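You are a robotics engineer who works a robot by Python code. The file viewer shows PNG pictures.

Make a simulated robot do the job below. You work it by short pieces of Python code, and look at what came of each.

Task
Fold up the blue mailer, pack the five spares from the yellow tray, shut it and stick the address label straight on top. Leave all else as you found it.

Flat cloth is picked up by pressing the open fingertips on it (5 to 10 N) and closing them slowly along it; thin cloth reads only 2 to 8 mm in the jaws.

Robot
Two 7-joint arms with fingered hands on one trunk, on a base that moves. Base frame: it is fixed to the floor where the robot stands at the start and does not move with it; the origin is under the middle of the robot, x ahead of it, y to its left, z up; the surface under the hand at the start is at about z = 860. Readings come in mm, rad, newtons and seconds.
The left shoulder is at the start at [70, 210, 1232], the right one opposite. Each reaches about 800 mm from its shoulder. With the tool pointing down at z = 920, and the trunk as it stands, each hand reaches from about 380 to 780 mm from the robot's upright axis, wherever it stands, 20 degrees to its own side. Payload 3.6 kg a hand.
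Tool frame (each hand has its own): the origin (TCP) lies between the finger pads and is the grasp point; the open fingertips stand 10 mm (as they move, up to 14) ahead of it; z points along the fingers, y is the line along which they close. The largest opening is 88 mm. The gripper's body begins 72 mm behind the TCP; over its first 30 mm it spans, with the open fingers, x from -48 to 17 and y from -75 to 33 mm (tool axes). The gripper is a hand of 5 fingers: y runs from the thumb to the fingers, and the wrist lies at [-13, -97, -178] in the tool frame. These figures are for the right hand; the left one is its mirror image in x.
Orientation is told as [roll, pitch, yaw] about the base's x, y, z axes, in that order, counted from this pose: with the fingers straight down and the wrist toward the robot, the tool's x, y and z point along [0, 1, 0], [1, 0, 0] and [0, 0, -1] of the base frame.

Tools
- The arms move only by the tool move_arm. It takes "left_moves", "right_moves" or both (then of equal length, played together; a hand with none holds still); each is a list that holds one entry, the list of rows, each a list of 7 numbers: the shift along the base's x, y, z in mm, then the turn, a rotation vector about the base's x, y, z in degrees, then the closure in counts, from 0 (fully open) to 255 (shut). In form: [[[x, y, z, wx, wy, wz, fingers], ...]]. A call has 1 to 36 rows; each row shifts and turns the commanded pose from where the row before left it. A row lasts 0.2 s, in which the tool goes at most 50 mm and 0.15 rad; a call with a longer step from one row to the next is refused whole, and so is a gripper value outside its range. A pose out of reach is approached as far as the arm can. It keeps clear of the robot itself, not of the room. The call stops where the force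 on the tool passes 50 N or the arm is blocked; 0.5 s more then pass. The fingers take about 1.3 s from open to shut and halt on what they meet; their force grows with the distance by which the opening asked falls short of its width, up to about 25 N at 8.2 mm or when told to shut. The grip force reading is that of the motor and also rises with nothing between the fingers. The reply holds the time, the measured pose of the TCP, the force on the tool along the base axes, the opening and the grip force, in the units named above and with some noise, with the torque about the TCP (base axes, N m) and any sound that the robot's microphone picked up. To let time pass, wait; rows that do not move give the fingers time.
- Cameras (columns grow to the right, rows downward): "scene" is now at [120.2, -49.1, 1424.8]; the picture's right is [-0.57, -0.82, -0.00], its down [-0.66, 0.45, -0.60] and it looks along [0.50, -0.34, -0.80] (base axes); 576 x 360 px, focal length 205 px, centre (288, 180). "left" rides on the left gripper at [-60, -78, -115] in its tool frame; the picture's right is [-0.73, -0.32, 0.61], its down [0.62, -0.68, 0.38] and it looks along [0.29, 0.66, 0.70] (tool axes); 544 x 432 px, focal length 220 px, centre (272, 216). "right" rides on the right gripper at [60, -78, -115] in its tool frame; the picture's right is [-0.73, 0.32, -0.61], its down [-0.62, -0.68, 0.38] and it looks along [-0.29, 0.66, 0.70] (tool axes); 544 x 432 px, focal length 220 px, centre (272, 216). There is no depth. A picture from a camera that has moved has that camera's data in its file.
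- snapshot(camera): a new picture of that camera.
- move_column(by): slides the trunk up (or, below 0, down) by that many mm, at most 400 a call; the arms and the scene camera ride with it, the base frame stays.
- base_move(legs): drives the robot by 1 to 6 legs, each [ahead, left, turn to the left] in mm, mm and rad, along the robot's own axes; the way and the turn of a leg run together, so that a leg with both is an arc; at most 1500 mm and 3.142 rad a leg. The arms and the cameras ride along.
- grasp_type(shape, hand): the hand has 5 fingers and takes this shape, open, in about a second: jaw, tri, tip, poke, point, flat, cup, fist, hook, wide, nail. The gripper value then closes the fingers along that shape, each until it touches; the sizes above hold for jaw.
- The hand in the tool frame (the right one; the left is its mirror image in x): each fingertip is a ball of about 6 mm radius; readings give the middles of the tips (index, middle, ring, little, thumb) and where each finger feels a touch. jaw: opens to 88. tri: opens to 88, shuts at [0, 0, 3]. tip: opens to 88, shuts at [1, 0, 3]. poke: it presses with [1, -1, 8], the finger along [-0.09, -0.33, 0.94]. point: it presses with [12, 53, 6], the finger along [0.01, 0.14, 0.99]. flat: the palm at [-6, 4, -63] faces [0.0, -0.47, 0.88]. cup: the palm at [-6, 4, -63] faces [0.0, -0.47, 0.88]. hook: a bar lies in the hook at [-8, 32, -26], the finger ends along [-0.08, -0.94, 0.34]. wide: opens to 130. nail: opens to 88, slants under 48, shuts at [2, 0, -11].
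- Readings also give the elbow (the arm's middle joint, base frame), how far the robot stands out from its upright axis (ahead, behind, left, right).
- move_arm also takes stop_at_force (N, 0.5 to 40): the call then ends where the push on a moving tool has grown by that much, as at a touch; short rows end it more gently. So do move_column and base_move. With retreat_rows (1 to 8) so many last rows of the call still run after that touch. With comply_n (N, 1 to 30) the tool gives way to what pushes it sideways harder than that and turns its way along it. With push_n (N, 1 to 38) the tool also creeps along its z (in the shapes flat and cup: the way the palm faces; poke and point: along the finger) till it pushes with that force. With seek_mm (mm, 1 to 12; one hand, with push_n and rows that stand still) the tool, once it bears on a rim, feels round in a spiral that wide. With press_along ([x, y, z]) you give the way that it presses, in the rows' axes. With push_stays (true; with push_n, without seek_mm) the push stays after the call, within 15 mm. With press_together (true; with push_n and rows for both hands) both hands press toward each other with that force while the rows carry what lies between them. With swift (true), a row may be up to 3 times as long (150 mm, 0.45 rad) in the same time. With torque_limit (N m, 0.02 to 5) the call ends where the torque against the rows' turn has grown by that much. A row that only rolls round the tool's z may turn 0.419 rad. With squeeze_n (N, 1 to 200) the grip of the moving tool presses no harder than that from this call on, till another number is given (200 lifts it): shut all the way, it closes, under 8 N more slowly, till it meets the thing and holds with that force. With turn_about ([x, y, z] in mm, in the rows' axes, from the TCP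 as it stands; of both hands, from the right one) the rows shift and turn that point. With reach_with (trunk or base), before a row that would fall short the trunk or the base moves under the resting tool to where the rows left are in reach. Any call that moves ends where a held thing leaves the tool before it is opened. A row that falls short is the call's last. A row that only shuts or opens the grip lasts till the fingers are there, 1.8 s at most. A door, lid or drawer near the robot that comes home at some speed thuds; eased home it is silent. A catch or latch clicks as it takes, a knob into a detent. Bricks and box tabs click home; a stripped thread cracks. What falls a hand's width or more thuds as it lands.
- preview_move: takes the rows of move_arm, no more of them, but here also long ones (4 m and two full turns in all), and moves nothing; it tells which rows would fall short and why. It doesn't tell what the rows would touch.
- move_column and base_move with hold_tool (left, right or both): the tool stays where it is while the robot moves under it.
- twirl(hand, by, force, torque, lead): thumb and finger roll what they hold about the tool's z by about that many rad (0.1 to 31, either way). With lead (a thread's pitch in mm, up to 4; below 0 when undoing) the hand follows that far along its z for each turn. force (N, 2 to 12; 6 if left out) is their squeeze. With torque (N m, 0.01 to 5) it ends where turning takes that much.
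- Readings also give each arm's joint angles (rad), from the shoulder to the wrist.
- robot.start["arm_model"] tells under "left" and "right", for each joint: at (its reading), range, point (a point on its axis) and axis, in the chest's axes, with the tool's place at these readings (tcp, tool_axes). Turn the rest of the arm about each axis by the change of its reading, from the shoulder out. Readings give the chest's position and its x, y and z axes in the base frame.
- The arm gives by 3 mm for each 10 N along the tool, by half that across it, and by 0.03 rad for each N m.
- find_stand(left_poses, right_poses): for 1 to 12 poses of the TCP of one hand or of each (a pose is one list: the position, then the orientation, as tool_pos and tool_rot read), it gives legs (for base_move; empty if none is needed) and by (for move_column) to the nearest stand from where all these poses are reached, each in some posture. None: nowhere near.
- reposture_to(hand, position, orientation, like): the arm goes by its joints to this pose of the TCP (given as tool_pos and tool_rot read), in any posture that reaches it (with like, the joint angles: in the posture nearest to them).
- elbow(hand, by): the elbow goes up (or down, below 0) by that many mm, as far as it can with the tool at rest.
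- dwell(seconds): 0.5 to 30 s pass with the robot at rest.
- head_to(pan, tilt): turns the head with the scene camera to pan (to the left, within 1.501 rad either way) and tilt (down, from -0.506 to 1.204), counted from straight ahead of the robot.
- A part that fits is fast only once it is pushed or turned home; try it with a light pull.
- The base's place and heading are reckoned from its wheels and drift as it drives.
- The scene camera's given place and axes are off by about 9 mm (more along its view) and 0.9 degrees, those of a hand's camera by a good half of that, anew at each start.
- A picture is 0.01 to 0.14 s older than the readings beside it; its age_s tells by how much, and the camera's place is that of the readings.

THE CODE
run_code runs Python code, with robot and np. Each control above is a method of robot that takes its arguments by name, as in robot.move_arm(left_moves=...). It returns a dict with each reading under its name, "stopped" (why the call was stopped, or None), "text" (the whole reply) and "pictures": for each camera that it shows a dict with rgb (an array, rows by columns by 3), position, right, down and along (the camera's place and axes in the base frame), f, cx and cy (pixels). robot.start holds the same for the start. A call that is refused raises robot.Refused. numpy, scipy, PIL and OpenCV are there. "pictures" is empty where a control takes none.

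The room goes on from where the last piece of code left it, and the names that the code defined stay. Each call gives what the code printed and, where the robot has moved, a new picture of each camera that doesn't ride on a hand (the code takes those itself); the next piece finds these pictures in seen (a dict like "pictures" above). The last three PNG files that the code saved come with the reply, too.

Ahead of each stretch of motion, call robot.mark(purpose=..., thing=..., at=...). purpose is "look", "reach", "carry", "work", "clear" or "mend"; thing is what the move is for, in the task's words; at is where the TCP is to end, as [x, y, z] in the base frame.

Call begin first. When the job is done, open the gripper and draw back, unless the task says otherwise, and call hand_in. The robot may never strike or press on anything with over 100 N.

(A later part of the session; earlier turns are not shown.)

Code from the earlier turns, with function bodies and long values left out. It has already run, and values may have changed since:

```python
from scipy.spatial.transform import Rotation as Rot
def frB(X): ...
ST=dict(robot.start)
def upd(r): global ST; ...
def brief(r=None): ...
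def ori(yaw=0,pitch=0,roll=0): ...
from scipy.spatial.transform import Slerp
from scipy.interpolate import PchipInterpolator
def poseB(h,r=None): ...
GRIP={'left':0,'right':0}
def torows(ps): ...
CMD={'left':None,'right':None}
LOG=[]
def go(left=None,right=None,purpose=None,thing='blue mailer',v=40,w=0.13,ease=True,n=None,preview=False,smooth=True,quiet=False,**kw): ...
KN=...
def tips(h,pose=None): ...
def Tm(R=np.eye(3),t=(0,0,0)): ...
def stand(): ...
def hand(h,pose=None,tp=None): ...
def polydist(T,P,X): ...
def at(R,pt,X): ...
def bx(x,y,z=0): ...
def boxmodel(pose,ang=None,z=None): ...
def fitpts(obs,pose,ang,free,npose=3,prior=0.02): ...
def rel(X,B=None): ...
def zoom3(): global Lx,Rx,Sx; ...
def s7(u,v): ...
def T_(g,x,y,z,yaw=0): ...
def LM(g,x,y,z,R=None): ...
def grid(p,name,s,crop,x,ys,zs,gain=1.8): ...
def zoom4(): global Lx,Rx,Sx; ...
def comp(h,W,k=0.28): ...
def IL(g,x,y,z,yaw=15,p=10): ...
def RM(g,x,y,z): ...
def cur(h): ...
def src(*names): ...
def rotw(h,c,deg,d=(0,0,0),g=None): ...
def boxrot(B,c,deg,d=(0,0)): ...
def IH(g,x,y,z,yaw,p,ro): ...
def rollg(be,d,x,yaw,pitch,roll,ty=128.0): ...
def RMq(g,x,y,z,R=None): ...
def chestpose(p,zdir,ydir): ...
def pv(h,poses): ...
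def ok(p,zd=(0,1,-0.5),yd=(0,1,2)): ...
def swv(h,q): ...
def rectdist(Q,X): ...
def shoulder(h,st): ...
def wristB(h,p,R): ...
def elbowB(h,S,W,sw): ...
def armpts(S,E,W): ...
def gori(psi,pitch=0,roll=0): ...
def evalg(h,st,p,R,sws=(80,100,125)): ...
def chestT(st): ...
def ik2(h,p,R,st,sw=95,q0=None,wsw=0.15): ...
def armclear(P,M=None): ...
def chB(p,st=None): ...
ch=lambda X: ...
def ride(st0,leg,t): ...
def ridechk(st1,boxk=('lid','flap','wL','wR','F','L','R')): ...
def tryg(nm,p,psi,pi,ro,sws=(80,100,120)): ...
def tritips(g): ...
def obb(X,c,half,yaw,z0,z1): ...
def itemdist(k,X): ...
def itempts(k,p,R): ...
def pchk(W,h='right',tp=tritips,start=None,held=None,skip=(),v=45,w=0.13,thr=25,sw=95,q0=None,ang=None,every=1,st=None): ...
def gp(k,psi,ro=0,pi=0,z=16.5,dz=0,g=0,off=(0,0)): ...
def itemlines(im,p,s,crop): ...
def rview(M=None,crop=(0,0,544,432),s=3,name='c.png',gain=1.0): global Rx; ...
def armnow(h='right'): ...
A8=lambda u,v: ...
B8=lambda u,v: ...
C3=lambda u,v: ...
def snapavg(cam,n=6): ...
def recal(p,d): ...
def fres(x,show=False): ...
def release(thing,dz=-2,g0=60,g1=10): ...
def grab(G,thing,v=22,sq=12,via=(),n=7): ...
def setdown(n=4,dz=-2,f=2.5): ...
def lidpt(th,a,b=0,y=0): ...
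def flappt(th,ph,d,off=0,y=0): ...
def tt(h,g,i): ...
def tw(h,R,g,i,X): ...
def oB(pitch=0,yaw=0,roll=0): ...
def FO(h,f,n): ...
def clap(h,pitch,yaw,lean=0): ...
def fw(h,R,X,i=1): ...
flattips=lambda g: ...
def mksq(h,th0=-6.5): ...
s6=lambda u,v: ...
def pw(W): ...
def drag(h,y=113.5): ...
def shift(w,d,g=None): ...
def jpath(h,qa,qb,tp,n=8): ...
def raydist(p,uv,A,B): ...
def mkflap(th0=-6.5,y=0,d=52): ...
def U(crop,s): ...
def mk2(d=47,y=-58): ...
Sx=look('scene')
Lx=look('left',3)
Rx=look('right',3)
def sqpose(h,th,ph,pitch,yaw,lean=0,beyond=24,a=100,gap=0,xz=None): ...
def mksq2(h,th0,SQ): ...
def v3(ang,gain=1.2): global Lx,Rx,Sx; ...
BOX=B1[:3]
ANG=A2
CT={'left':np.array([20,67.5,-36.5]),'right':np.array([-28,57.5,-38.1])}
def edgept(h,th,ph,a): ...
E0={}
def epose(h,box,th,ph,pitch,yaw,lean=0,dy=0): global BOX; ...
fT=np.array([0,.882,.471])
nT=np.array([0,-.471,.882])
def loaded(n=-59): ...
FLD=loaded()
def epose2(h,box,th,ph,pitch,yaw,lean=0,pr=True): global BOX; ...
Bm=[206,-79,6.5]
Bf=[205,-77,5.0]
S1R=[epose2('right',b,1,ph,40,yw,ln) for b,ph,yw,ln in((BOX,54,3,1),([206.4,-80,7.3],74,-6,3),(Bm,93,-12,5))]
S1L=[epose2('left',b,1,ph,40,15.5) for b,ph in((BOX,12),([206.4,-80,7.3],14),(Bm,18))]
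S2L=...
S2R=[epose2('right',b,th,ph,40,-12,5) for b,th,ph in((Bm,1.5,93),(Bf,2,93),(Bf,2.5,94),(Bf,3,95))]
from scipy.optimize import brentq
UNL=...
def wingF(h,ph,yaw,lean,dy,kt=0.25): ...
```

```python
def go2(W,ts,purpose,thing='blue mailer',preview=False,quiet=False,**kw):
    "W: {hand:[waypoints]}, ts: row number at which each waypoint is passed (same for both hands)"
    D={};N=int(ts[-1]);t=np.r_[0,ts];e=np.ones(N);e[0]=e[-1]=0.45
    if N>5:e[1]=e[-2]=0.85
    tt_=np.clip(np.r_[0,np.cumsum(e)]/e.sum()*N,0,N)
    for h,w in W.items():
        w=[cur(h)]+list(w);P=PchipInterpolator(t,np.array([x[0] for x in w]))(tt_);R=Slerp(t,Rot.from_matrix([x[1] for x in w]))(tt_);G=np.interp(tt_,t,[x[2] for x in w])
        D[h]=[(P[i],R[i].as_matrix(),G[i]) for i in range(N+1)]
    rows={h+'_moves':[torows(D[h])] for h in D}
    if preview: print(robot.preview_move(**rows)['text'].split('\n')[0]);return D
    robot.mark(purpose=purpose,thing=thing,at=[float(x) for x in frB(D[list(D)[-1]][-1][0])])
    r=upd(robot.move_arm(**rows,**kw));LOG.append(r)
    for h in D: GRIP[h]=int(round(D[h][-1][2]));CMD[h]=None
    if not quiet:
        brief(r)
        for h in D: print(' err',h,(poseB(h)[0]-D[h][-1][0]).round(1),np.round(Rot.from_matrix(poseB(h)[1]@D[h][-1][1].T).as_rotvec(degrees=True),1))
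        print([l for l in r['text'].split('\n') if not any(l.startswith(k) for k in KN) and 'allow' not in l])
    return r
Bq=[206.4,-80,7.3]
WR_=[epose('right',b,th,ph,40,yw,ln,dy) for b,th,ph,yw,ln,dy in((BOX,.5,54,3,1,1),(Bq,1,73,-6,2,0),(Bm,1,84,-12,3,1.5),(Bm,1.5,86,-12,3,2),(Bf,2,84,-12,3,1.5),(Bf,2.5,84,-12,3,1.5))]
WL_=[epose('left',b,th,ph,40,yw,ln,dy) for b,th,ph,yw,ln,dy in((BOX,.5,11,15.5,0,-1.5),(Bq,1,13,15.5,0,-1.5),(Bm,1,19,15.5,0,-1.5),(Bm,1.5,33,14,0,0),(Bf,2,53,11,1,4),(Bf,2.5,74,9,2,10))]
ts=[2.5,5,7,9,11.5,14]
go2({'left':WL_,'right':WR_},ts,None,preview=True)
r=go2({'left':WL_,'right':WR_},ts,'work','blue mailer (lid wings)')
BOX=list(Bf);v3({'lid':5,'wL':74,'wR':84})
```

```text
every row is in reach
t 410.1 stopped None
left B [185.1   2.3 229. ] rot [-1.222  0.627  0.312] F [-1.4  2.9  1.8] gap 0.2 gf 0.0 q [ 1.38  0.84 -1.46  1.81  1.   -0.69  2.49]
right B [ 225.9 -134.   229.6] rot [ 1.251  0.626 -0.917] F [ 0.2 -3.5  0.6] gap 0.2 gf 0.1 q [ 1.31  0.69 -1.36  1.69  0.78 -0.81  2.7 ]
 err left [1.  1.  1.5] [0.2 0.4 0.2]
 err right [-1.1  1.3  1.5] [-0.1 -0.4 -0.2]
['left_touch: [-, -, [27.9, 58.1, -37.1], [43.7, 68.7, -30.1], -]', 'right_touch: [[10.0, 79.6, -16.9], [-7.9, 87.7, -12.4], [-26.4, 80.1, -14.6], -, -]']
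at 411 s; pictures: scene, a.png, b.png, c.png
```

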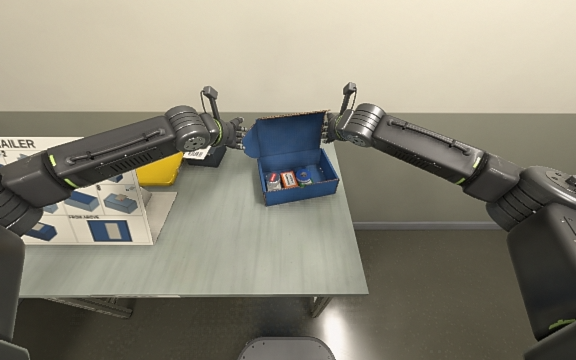

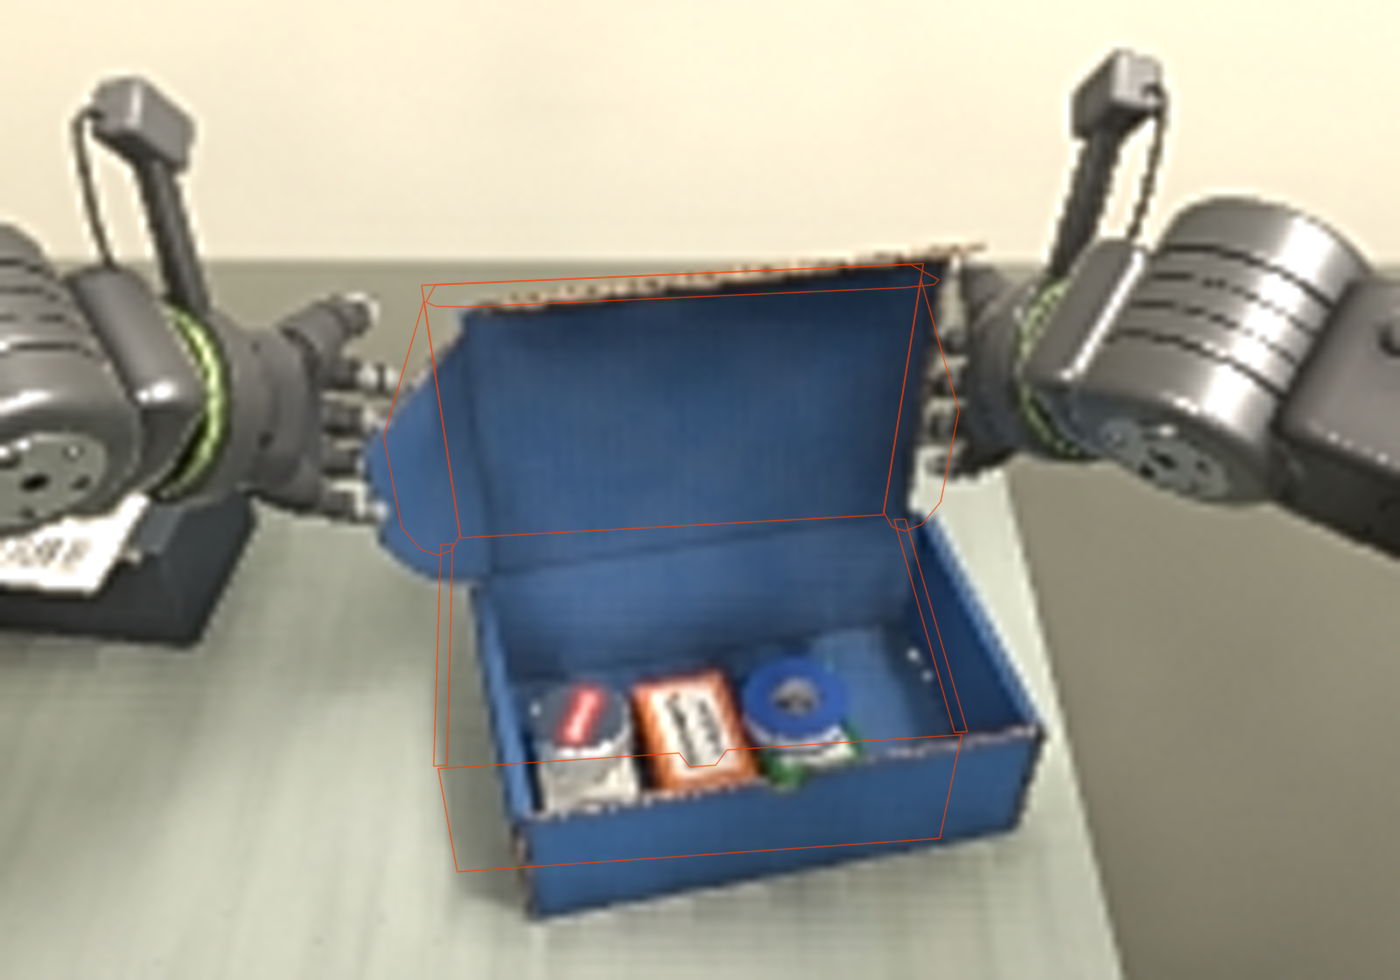

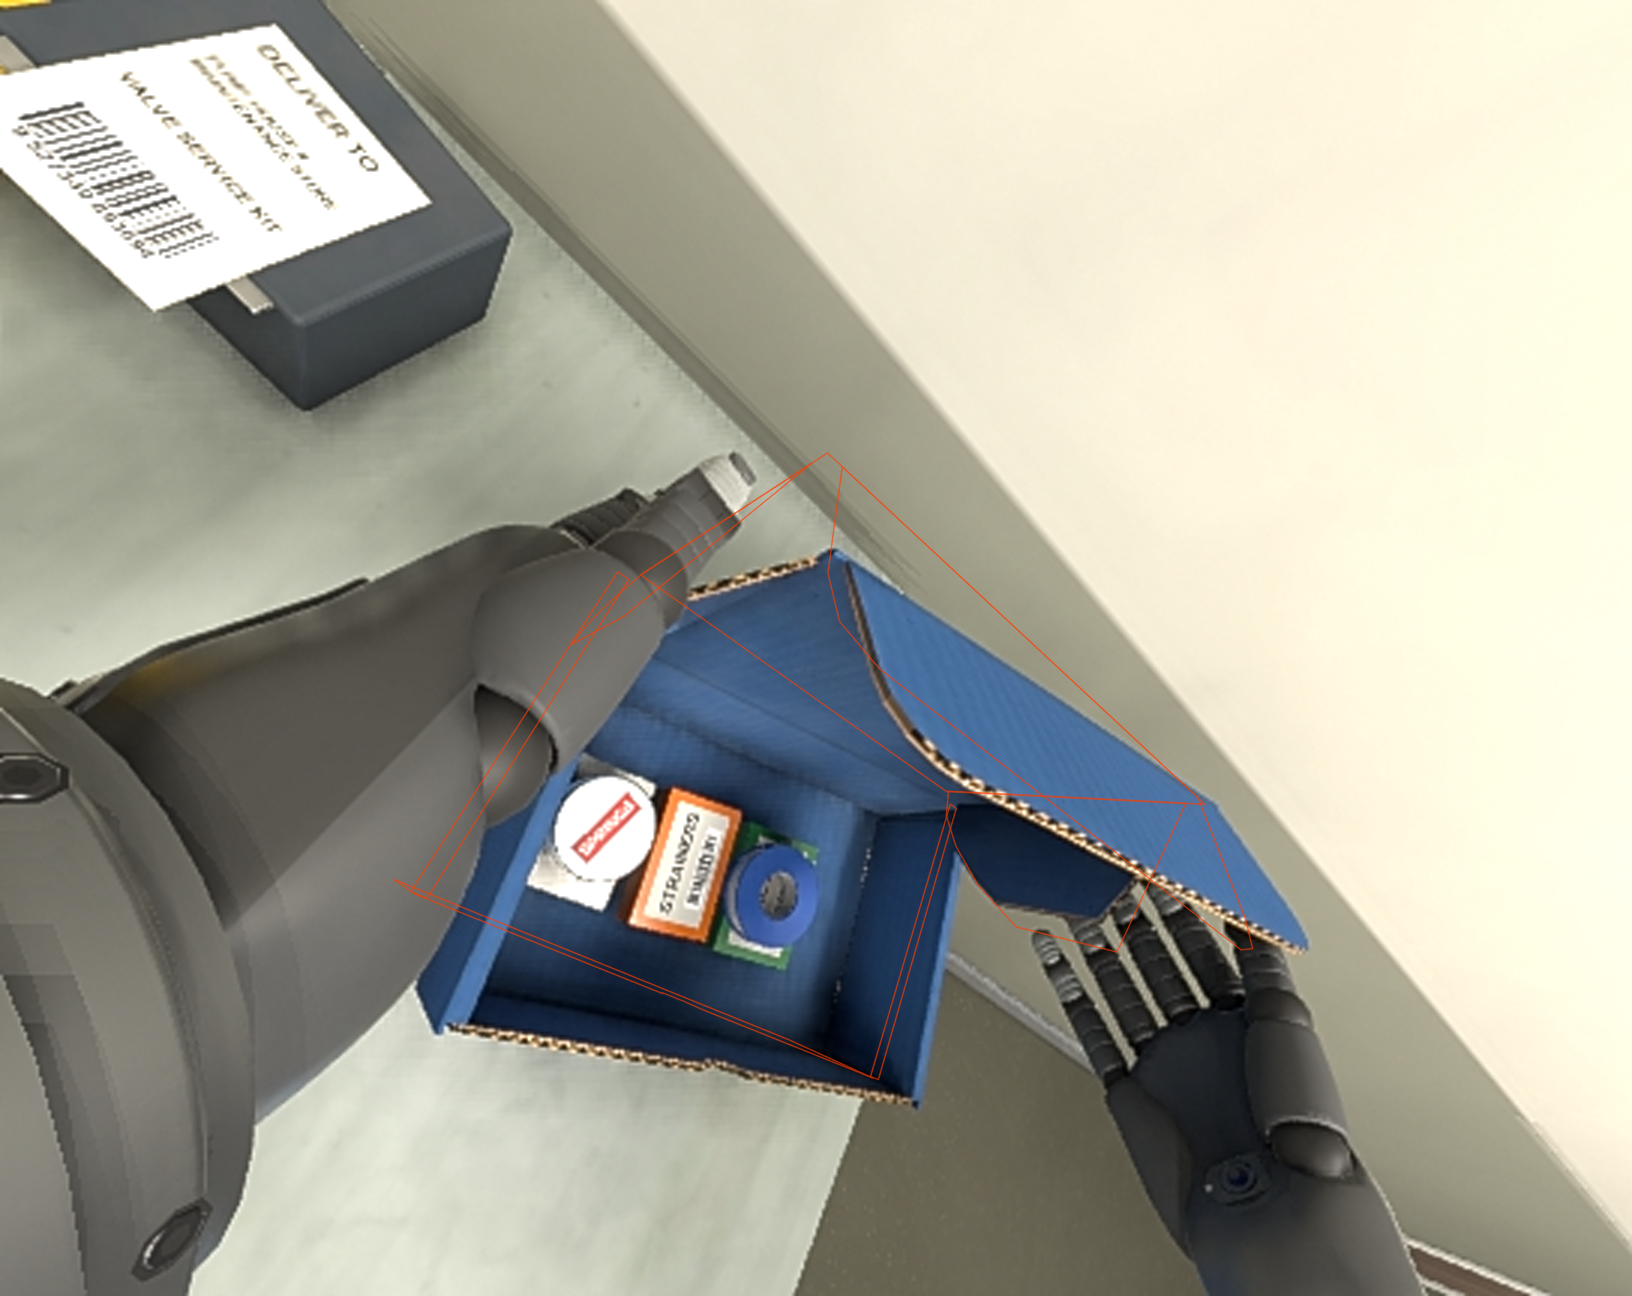

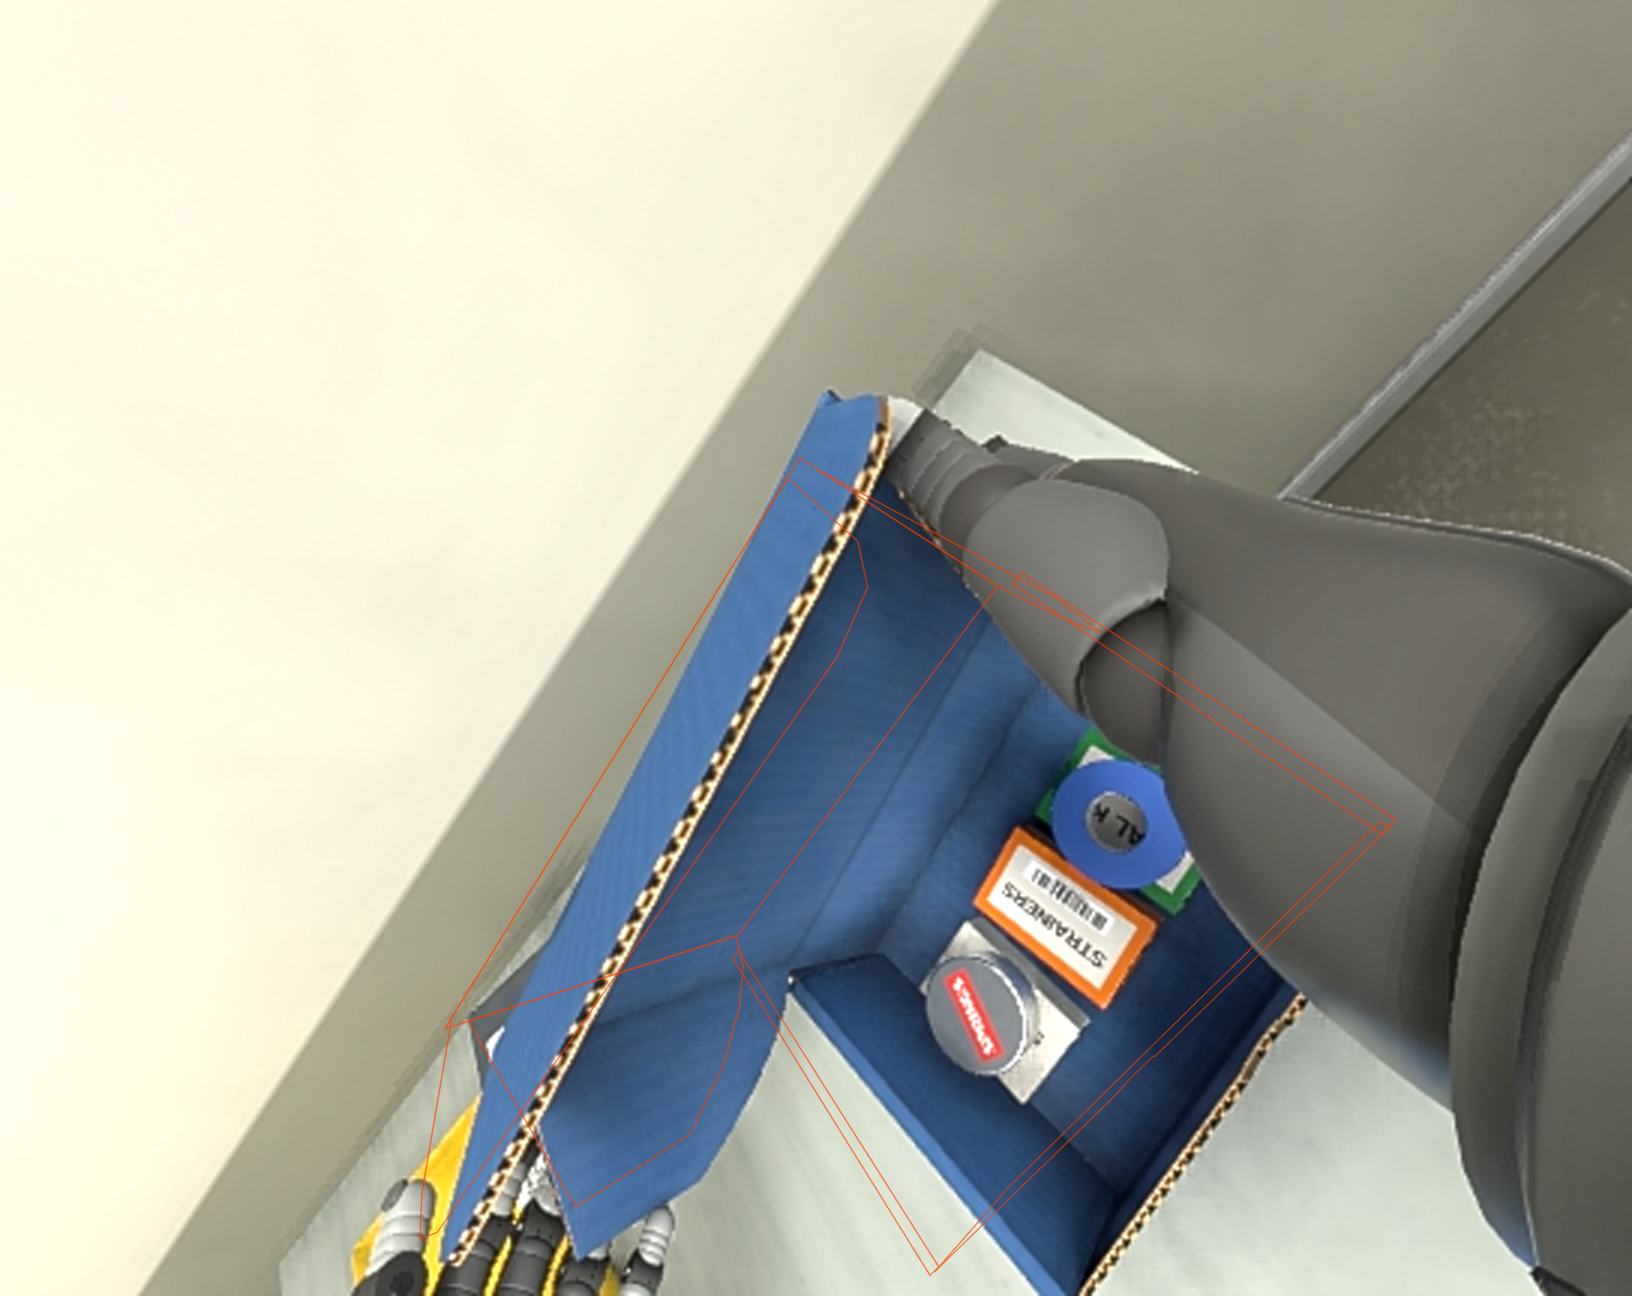

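```python
a_=U((190,75),7);c_=U((0,0),3)
obs=[(Sx,'base',3,a_(533,918)),(Sx,'base',2,a_(1020,828)),(Sx,'lid',1,a_(462,312)),(Sx,'wL',5,a_(364,440)),(Sx,'F',(76,-116),a_(528,820)),(Sx,'F',(76,116),a_(1035,727)),(Sx,'wL',4,a_(383,545)),
(Lx,'lid',1,c_(832,548)),(Lx,'lid',2,c_(1213,803)),(Lx,'F',(76,-116),c_(448,1028)),(Lx,'F',(76,116),c_(912,1102)),(Lx,'base',3,c_(416,988)),(Lx,'wR',5,c_(1098,920)),(Lx,'wR',4,c_(1000,906)),
(Rx,'lid',2,c_(830,392)),(Rx,'wL',5,c_(578,1260)),(Rx,'wL',4,c_(700,1183)),(Rx,'lid',0,c_(792,965)),(Rx,'flap',3,c_(455,1262))]
B1,A2=fitpts(obs,[195,-105,14],{**ANG,'wL':45,'wR':100},['lid','flap','wR','wL'])
BOX=B1[:3];ANG=A2
def report():
    M=boxmodel(BOX,ANG)
    for h,k in(('left','wL'),('right','wR')):
        p,R=poseB(h);T=M[k][0];print(h,ST[h+'_fingertips'],'n',(np.array(ST[h+'_fingertips'])@nT).round(1));print(' box',rel(tips(h)).round(1).tolist());print(' wing',((tips(h)-T[:3,3])@T[:3,:3]).round(1).tolist())
        print(' touch',[((p+R@np.array(t)-T[:3,3])@T[:3,:3]).round(1).tolist() for t in ST.get(h+'_touch',[]) if t is not None and not isinstance(t,str)])
report();v3({})
```

```text
pose [ 188.2 -104.9   11.8    0.     0.     0. ] {'B': 87.5, 'lid': 1.0, 'eBR': 90.0, 'wR': 122.0, 'iR': 92.0, 'F': 92.0, 'eBL': 90.0, 'eFR': 90.0, 'R': 90.0, 'sR': 88.0, 'eFL': 90.0, 'L': 90.5, 'sL': 88.0, 'iL': 91.0, 'wL': 45.9, 'flap': 58.6} res [1.  1.9 0.1 1.5 0.2 1.9 0.9 4.  4.8 6.2 1.3 2.6 2.3 0.5 2.8 2.8 2.9 0.2
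 0.1]
left [[-10.2, 81.1, -21.0], [8.8, 88.8, -15.9], [27.2, 81.4, -21.3], [47.1, 63.8, -30.1], [-34.4, 46.8, -39.8]] n [-56.7 -55.8 -57.1 -56.6 -57.1]
 box [[85.4, 144.8, 191.2], [79.8, 144.8, 170.8], [62.0, 150.8, 162.6], [34.9, 157.7, 160.3], [72.3, 150.4, 234.9]]
 wing [[22.4, -116.6, -26.5], [26.0, -96.1, -23.0], [42.9, -87.4, -15.0], [67.0, -84.4, -1.2], [36.5, -160.0, -20.6]]
 touch [[64.0, -104.4, -7.4], [63.3, -84.2, -5.9]]
right [[9.7, 82.0, -22.5], [-8.5, 89.1, -17.1], [-26.8, 81.8, -20.4], [-45.8, 64.1, -30.2], [34.4, 46.9, -38.2]] n [-58.5 -57.  -56.5 -56.8 -55.8]
 box [[63.3, -107.4, 190.9], [59.6, -103.5, 171.4], [43.0, -96.8, 162.5], [16.8, -88.0, 160.7], [50.4, -102.5, 234.5]]
 wing [[18.1, 115.8, -8.0], [23.0, 96.2, -6.5], [40.4, 86.8, -9.4], [67.2, 84.4, -15.8], [32.6, 159.0, -11.3]]
 touch [[18.9, 116.1, -2.0], [22.9, 96.3, -1.5], [40.5, 86.7, -3.3]]
at 411 s; pictures: a.png, b.png, c.png
```

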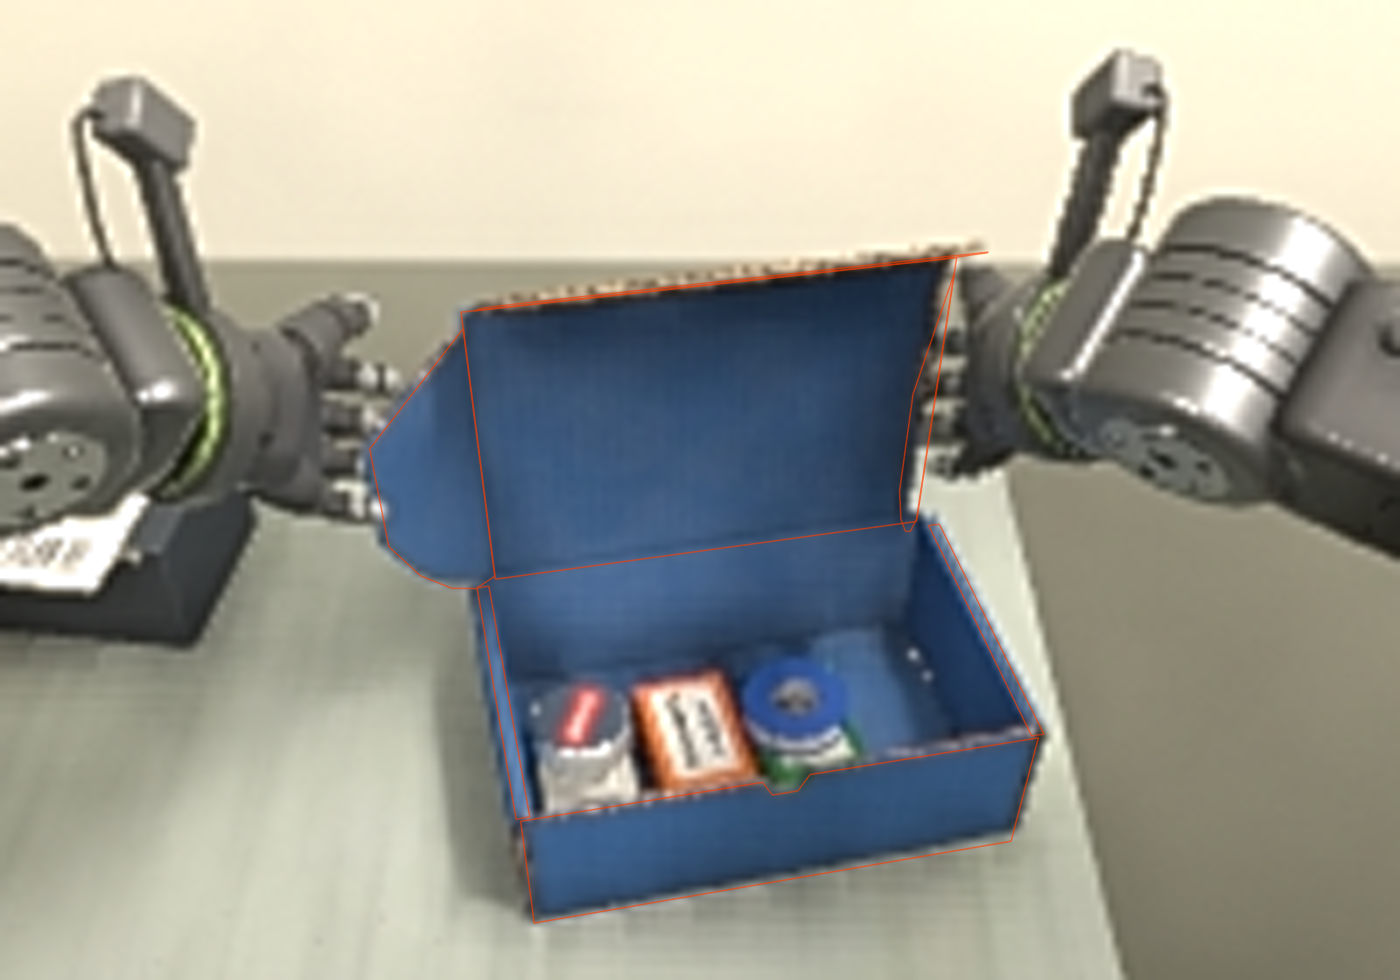

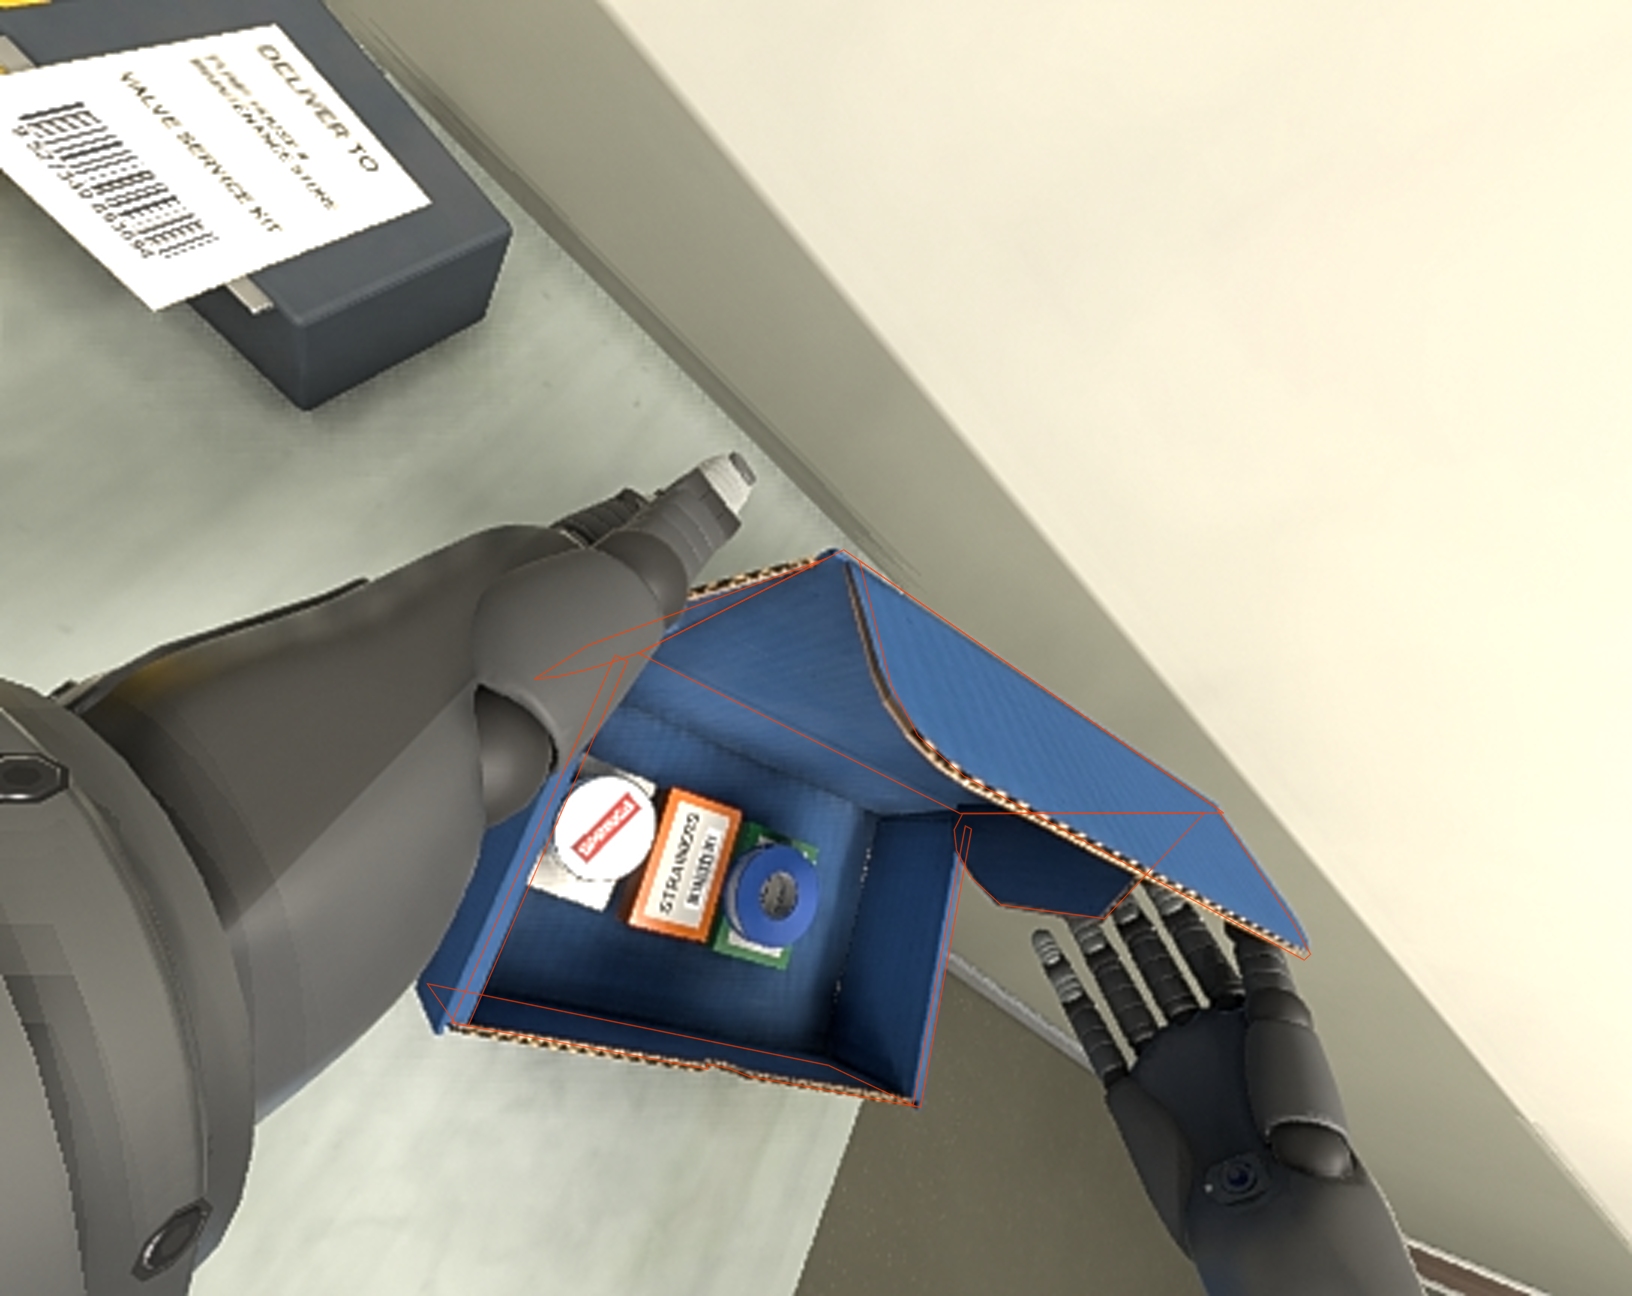

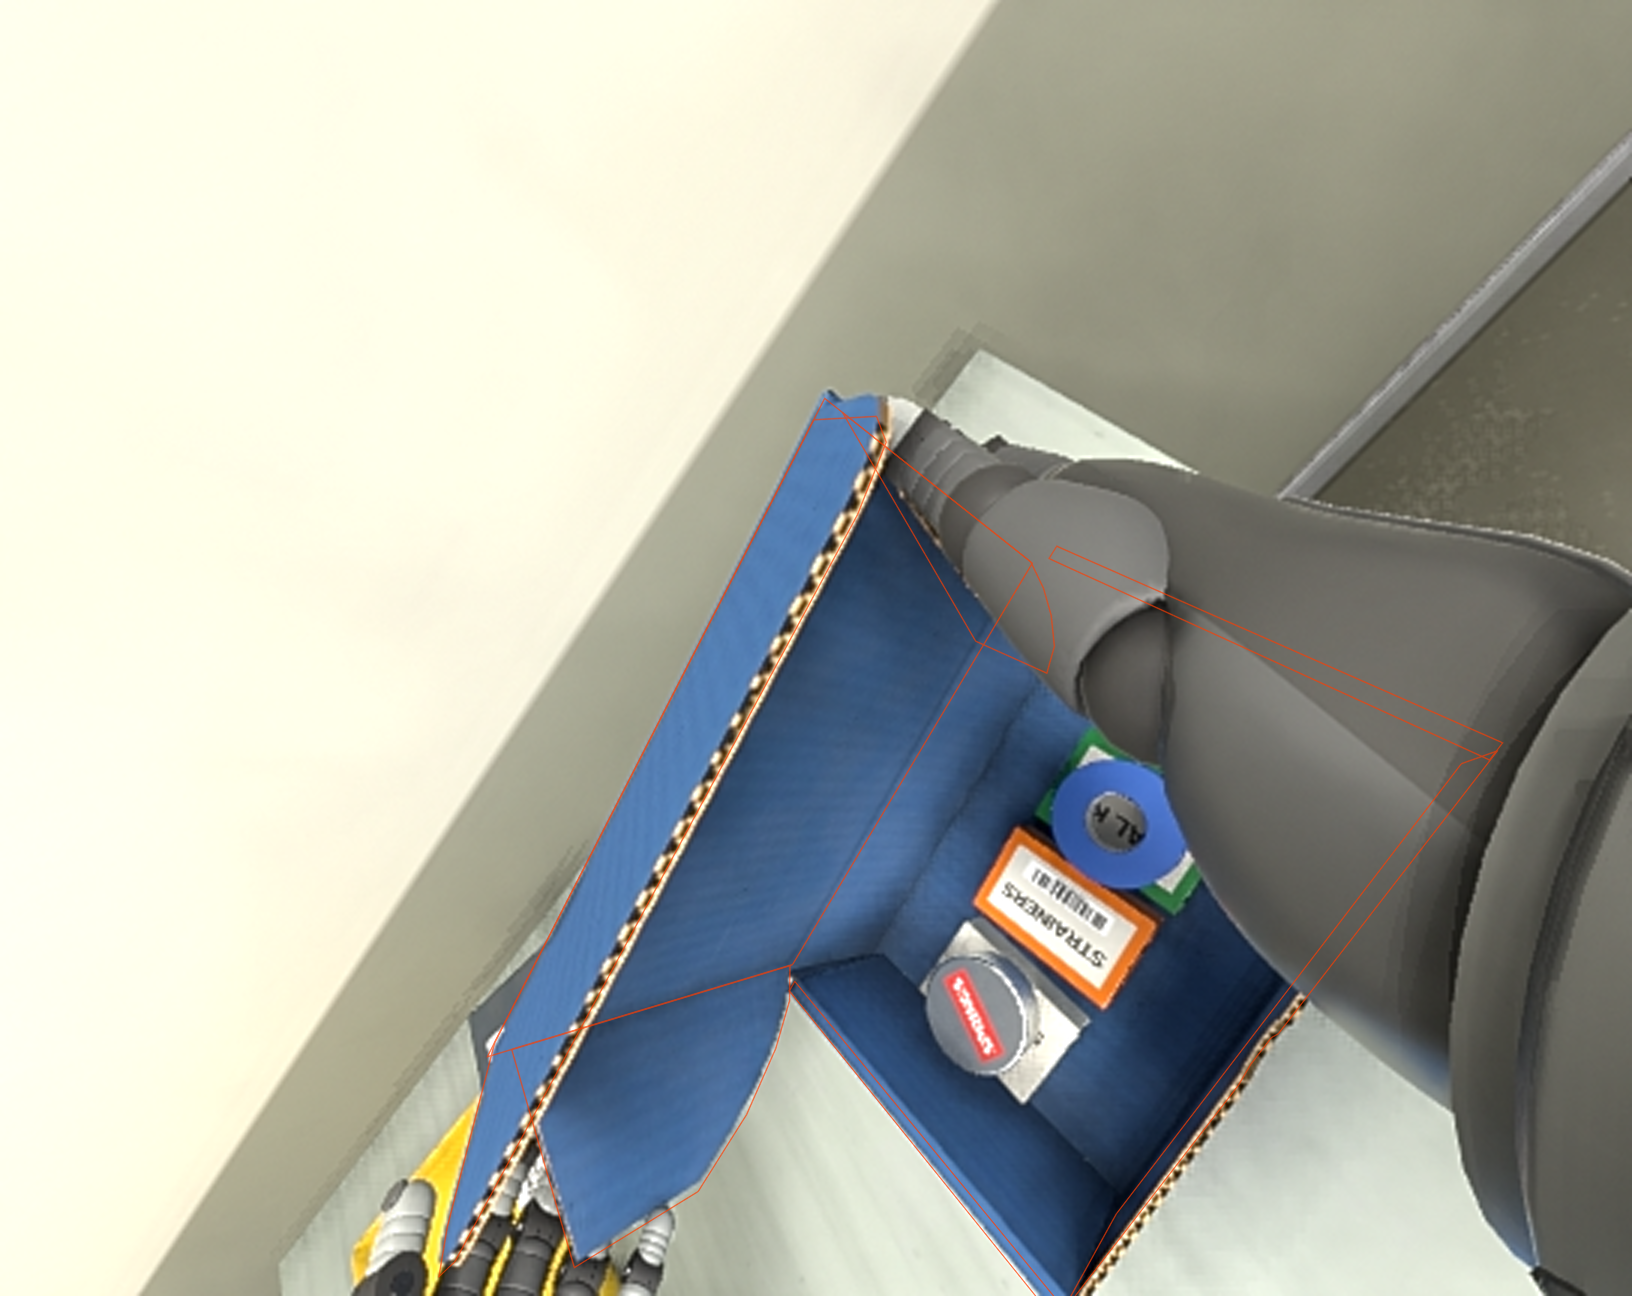

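```python
ANG.update(wR=120,wL=42.5);th0=ANG['lid']-2.5
def wingT(h,box,th,ph):
    k='wL' if h=='left' else 'wR';return boxmodel(box,{**ANG,'lid':th+2.5,k:ph})[k][0]
def relw(h,box,th,ph):
    return np.linalg.inv(wingT(h,box,th,ph))@Tm(*poseB(h)[::-1])
def onwing(h,Tr,box,th,ph,turn=0,piv=None,pitch=0,lean=0,dn=0):
    "hand pose with relation Tr to the wing; turn>0: heel of the hand moves off the wing; pitch about the wing's normal; lean about the finger-wise axis"
    s=1 if h=='left' else -1;Tw=wingT(h,box,th,ph);T=Tr.copy();piv=np.array(piv if piv is not None else [30,-s*97,-7.5])
    Rl=(Rot.from_rotvec([0,0,np.radians(pitch)*s])*Rot.from_rotvec([0,np.radians(turn),0])*Rot.from_rotvec([s*np.radians(lean),0,0])).as_matrix()
    T=Tm(Rl@T[:3,:3],piv+Rl@(T[:3,3]-piv)+[0,0,dn]);T=Tw@T;return (T[:3,3],T[:3,:3],0)
TrR=relw('right',BOX,th0,120);My=np.diag([1,-1,1,1.]);Mx=np.diag([-1,1,1,1.]);TrL=My@TrR@Mx
def info(h,w,box):
    Z=Rot.from_euler('z',-box[2],degrees=True).as_matrix();f=Z@w[1]@fT;n=Z@w[1]@nT;s=1 if h=='left' else -1
    tp=(np.array(ST[h+'_fingertips'])@w[1].T+w[0])
    print(h,'pitch %.0f yaw %.0f nz %.0f'%(np.degrees(np.arcsin(-f[2])),-s*np.degrees(np.arctan2(f[1],f[0])),np.degrees(np.arcsin(-n[2]))),rel(tp,box).round().astype(int).tolist())
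CT['left']=np.array([27.9,58.1,-37.1]);p,R=poseB('left');X=rel(p+R@CT['left']);E0['left']=(X[2]-74.7,X-edgept('left',th0,42.5,X[2]-74.7));print(E0)
b1=[191,-97,9];b2=[194,-88,5.5];b3=[197,-79,2]
WL_=[epose('left',b1,0,60,40,10,2,0),epose('left',b2,1.5,79,40,2,3,1.5),onwing('left',TrL,b3,3,98,turn=-6,piv=[40,-87,-7.5])]
WR_=[onwing('right',TrR,b,th,ph,dn=dn) for b,th,ph,dn in((b1,0,112,-0.5),(b2,1.5,104,-1),(b3,3,100,-0.5))]
info('left',cur('left'),BOX);info('right',cur('right'),BOX)
for b,l,r_ in zip((b1,b2,b3),WL_,WR_):
    info('left',l,b);info('right',r_,b)
go2({'left':WL_,'right':WR_},[3,6,9],None,preview=True)
print(ik2('left',*WL_[-1][:2],stand(),sw=80)[0].round(2),ik2('right',*WR_[-1][:2],stand(),sw=80)[0].round(2))
```

```text
{'left': (np.float64(105.44674837662656), array([ 3.82519754,  1.19673926, -1.14325704])), 'right': (np.float64(106.76296890127064), array([ 2.0094963 , -2.63144267,  0.18173273]))}
left pitch 40 yaw 17 nz -2 [[85, 145, 191], [80, 145, 171], [62, 151, 163], [35, 158, 160], [72, 150, 235]]
right pitch 40 yaw -17 nz -3 [[63, -107, 191], [60, -104, 171], [43, -97, 162], [17, -88, 161], [50, -102, 235]]
left pitch 40 yaw 12 nz -2 [[71, 132, 190], [66, 132, 170], [48, 136, 162], [20, 140, 159], [57, 137, 234]]
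right pitch 38 yaw -8 nz -3 [[60, -111, 190], [56, -107, 171], [39, -103, 161], [12, -98, 159], [45, -108, 234]]
left pitch 40 yaw 5 nz -3 [[62, 120, 189], [57, 118, 168], [38, 120, 160], [10, 120, 157], [48, 123, 232]]
right pitch 37 yaw -0 nz -3 [[57, -114, 190], [53, -111, 170], [36, -109, 160], [9, -108, 157], [41, -113, 233]]
left pitch 35 yaw -0 nz -4 [[55, 115, 190], [51, 113, 169], [33, 113, 159], [6, 111, 154], [36, 118, 232]]
right pitch 35 yaw 4 nz -3 [[54, -115, 189], [51, -112, 169], [34, -111, 159], [7, -112, 155], [37, -115, 232]]
every row is in reach
[ 1.14  0.71 -1.22  1.83  0.59 -0.86  2.72] [ 1.23  0.79 -1.33  1.75  0.87 -0.64  2.47]
at 411 s; pictures: scene
```

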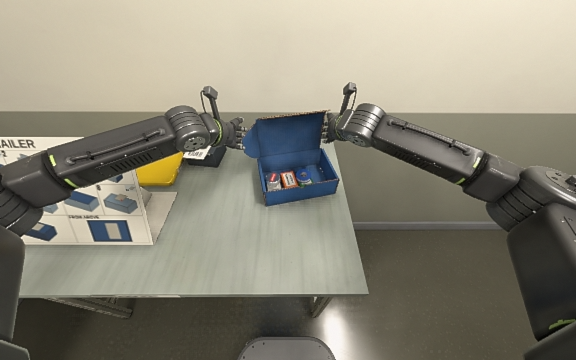

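```python
WL_[0]=epose('left',b1,0,60,38.5,10,2,0);WL_[1]=epose('left',b2,1.5,79,37,2,3,1.5)
r=go2({'left':WL_,'right':WR_},[3,6,9],'work','blue mailer (lid wings)')
BOX=list(b3);ANG.update(lid=5.5,wL=98,wR=100);report();v3({})
```

```text
t 412.9 stopped None
left B [195.1 -21.3 223.3] rot [-1.31   0.565  0.405] F [-1.6  2.4  1.7] gap 0.2 gf 0.1 q [ 1.15  0.73 -1.24  1.84  0.59 -0.84  2.73]
right B [ 197.7 -137.5  223.2] rot [ 1.308  0.573 -0.707] F [-0.3 -2.  -0.1] gap 0.2 gf 0.0 q [ 1.27  0.79 -1.38  1.76  0.86 -0.62  2.52]
 err left [-0.9 -0.2 -1.1] [ 0.1 -0.  -0.6]
 err right [ 1.5  0.8 -1. ] [ 0.2  0.4 -0. ]
['left_touch: [-, -, [28.6, 62.1, -25.7], [43.8, 64.3, -27.2], -]', 'right_touch: [[10.7, 78.8, -14.6], [-7.5, 88.0, -10.5], -, -, -]']
left [[-10.2, 81.1, -21.0], [8.8, 88.8, -15.9], [27.2, 80.7, -18.1], [46.3, 62.7, -28.7], [-34.4, 46.8, -39.8]] n [-56.7 -55.8 -54.  -54.8 -57.1]
 box [[54.3, 114.8, 189.0], [51.0, 112.5, 168.2], [33.8, 109.4, 158.0], [5.7, 109.0, 154.4], [36.2, 117.1, 231.2]]
 wing [[18.8, -115.5, -7.3], [23.5, -94.9, -5.7], [41.5, -85.6, -5.0], [69.5, -83.5, -8.6], [34.3, -158.6, -11.8]]
 touch [[58.1, -97.0, -5.3], [66.3, -84.2, -7.7]]
right [[10.1, 80.3, -19.1], [-8.7, 87.7, -14.8], [-28.1, 82.9, -20.1], [-45.8, 64.1, -30.2], [34.4, 46.9, -38.2]] n [-54.7 -54.4 -56.8 -56.8 -55.8]
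 box [[55.9, -110.2, 188.2], [51.9, -108.7, 168.0], [35.2, -110.7, 156.0], [7.5, -111.2, 154.1], [38.9, -114.3, 230.2]]
 wing [[17.8, 114.6, -3.1], [23.1, 94.7, -2.5], [39.8, 83.6, -7.5], [67.0, 83.1, -12.8], [31.7, 157.5, -9.7]]
 touch [[17.7, 114.9, 1.7], [21.3, 94.4, 1.6]]
at 413 s; pictures: scene, a.png, b.png, c.png
```

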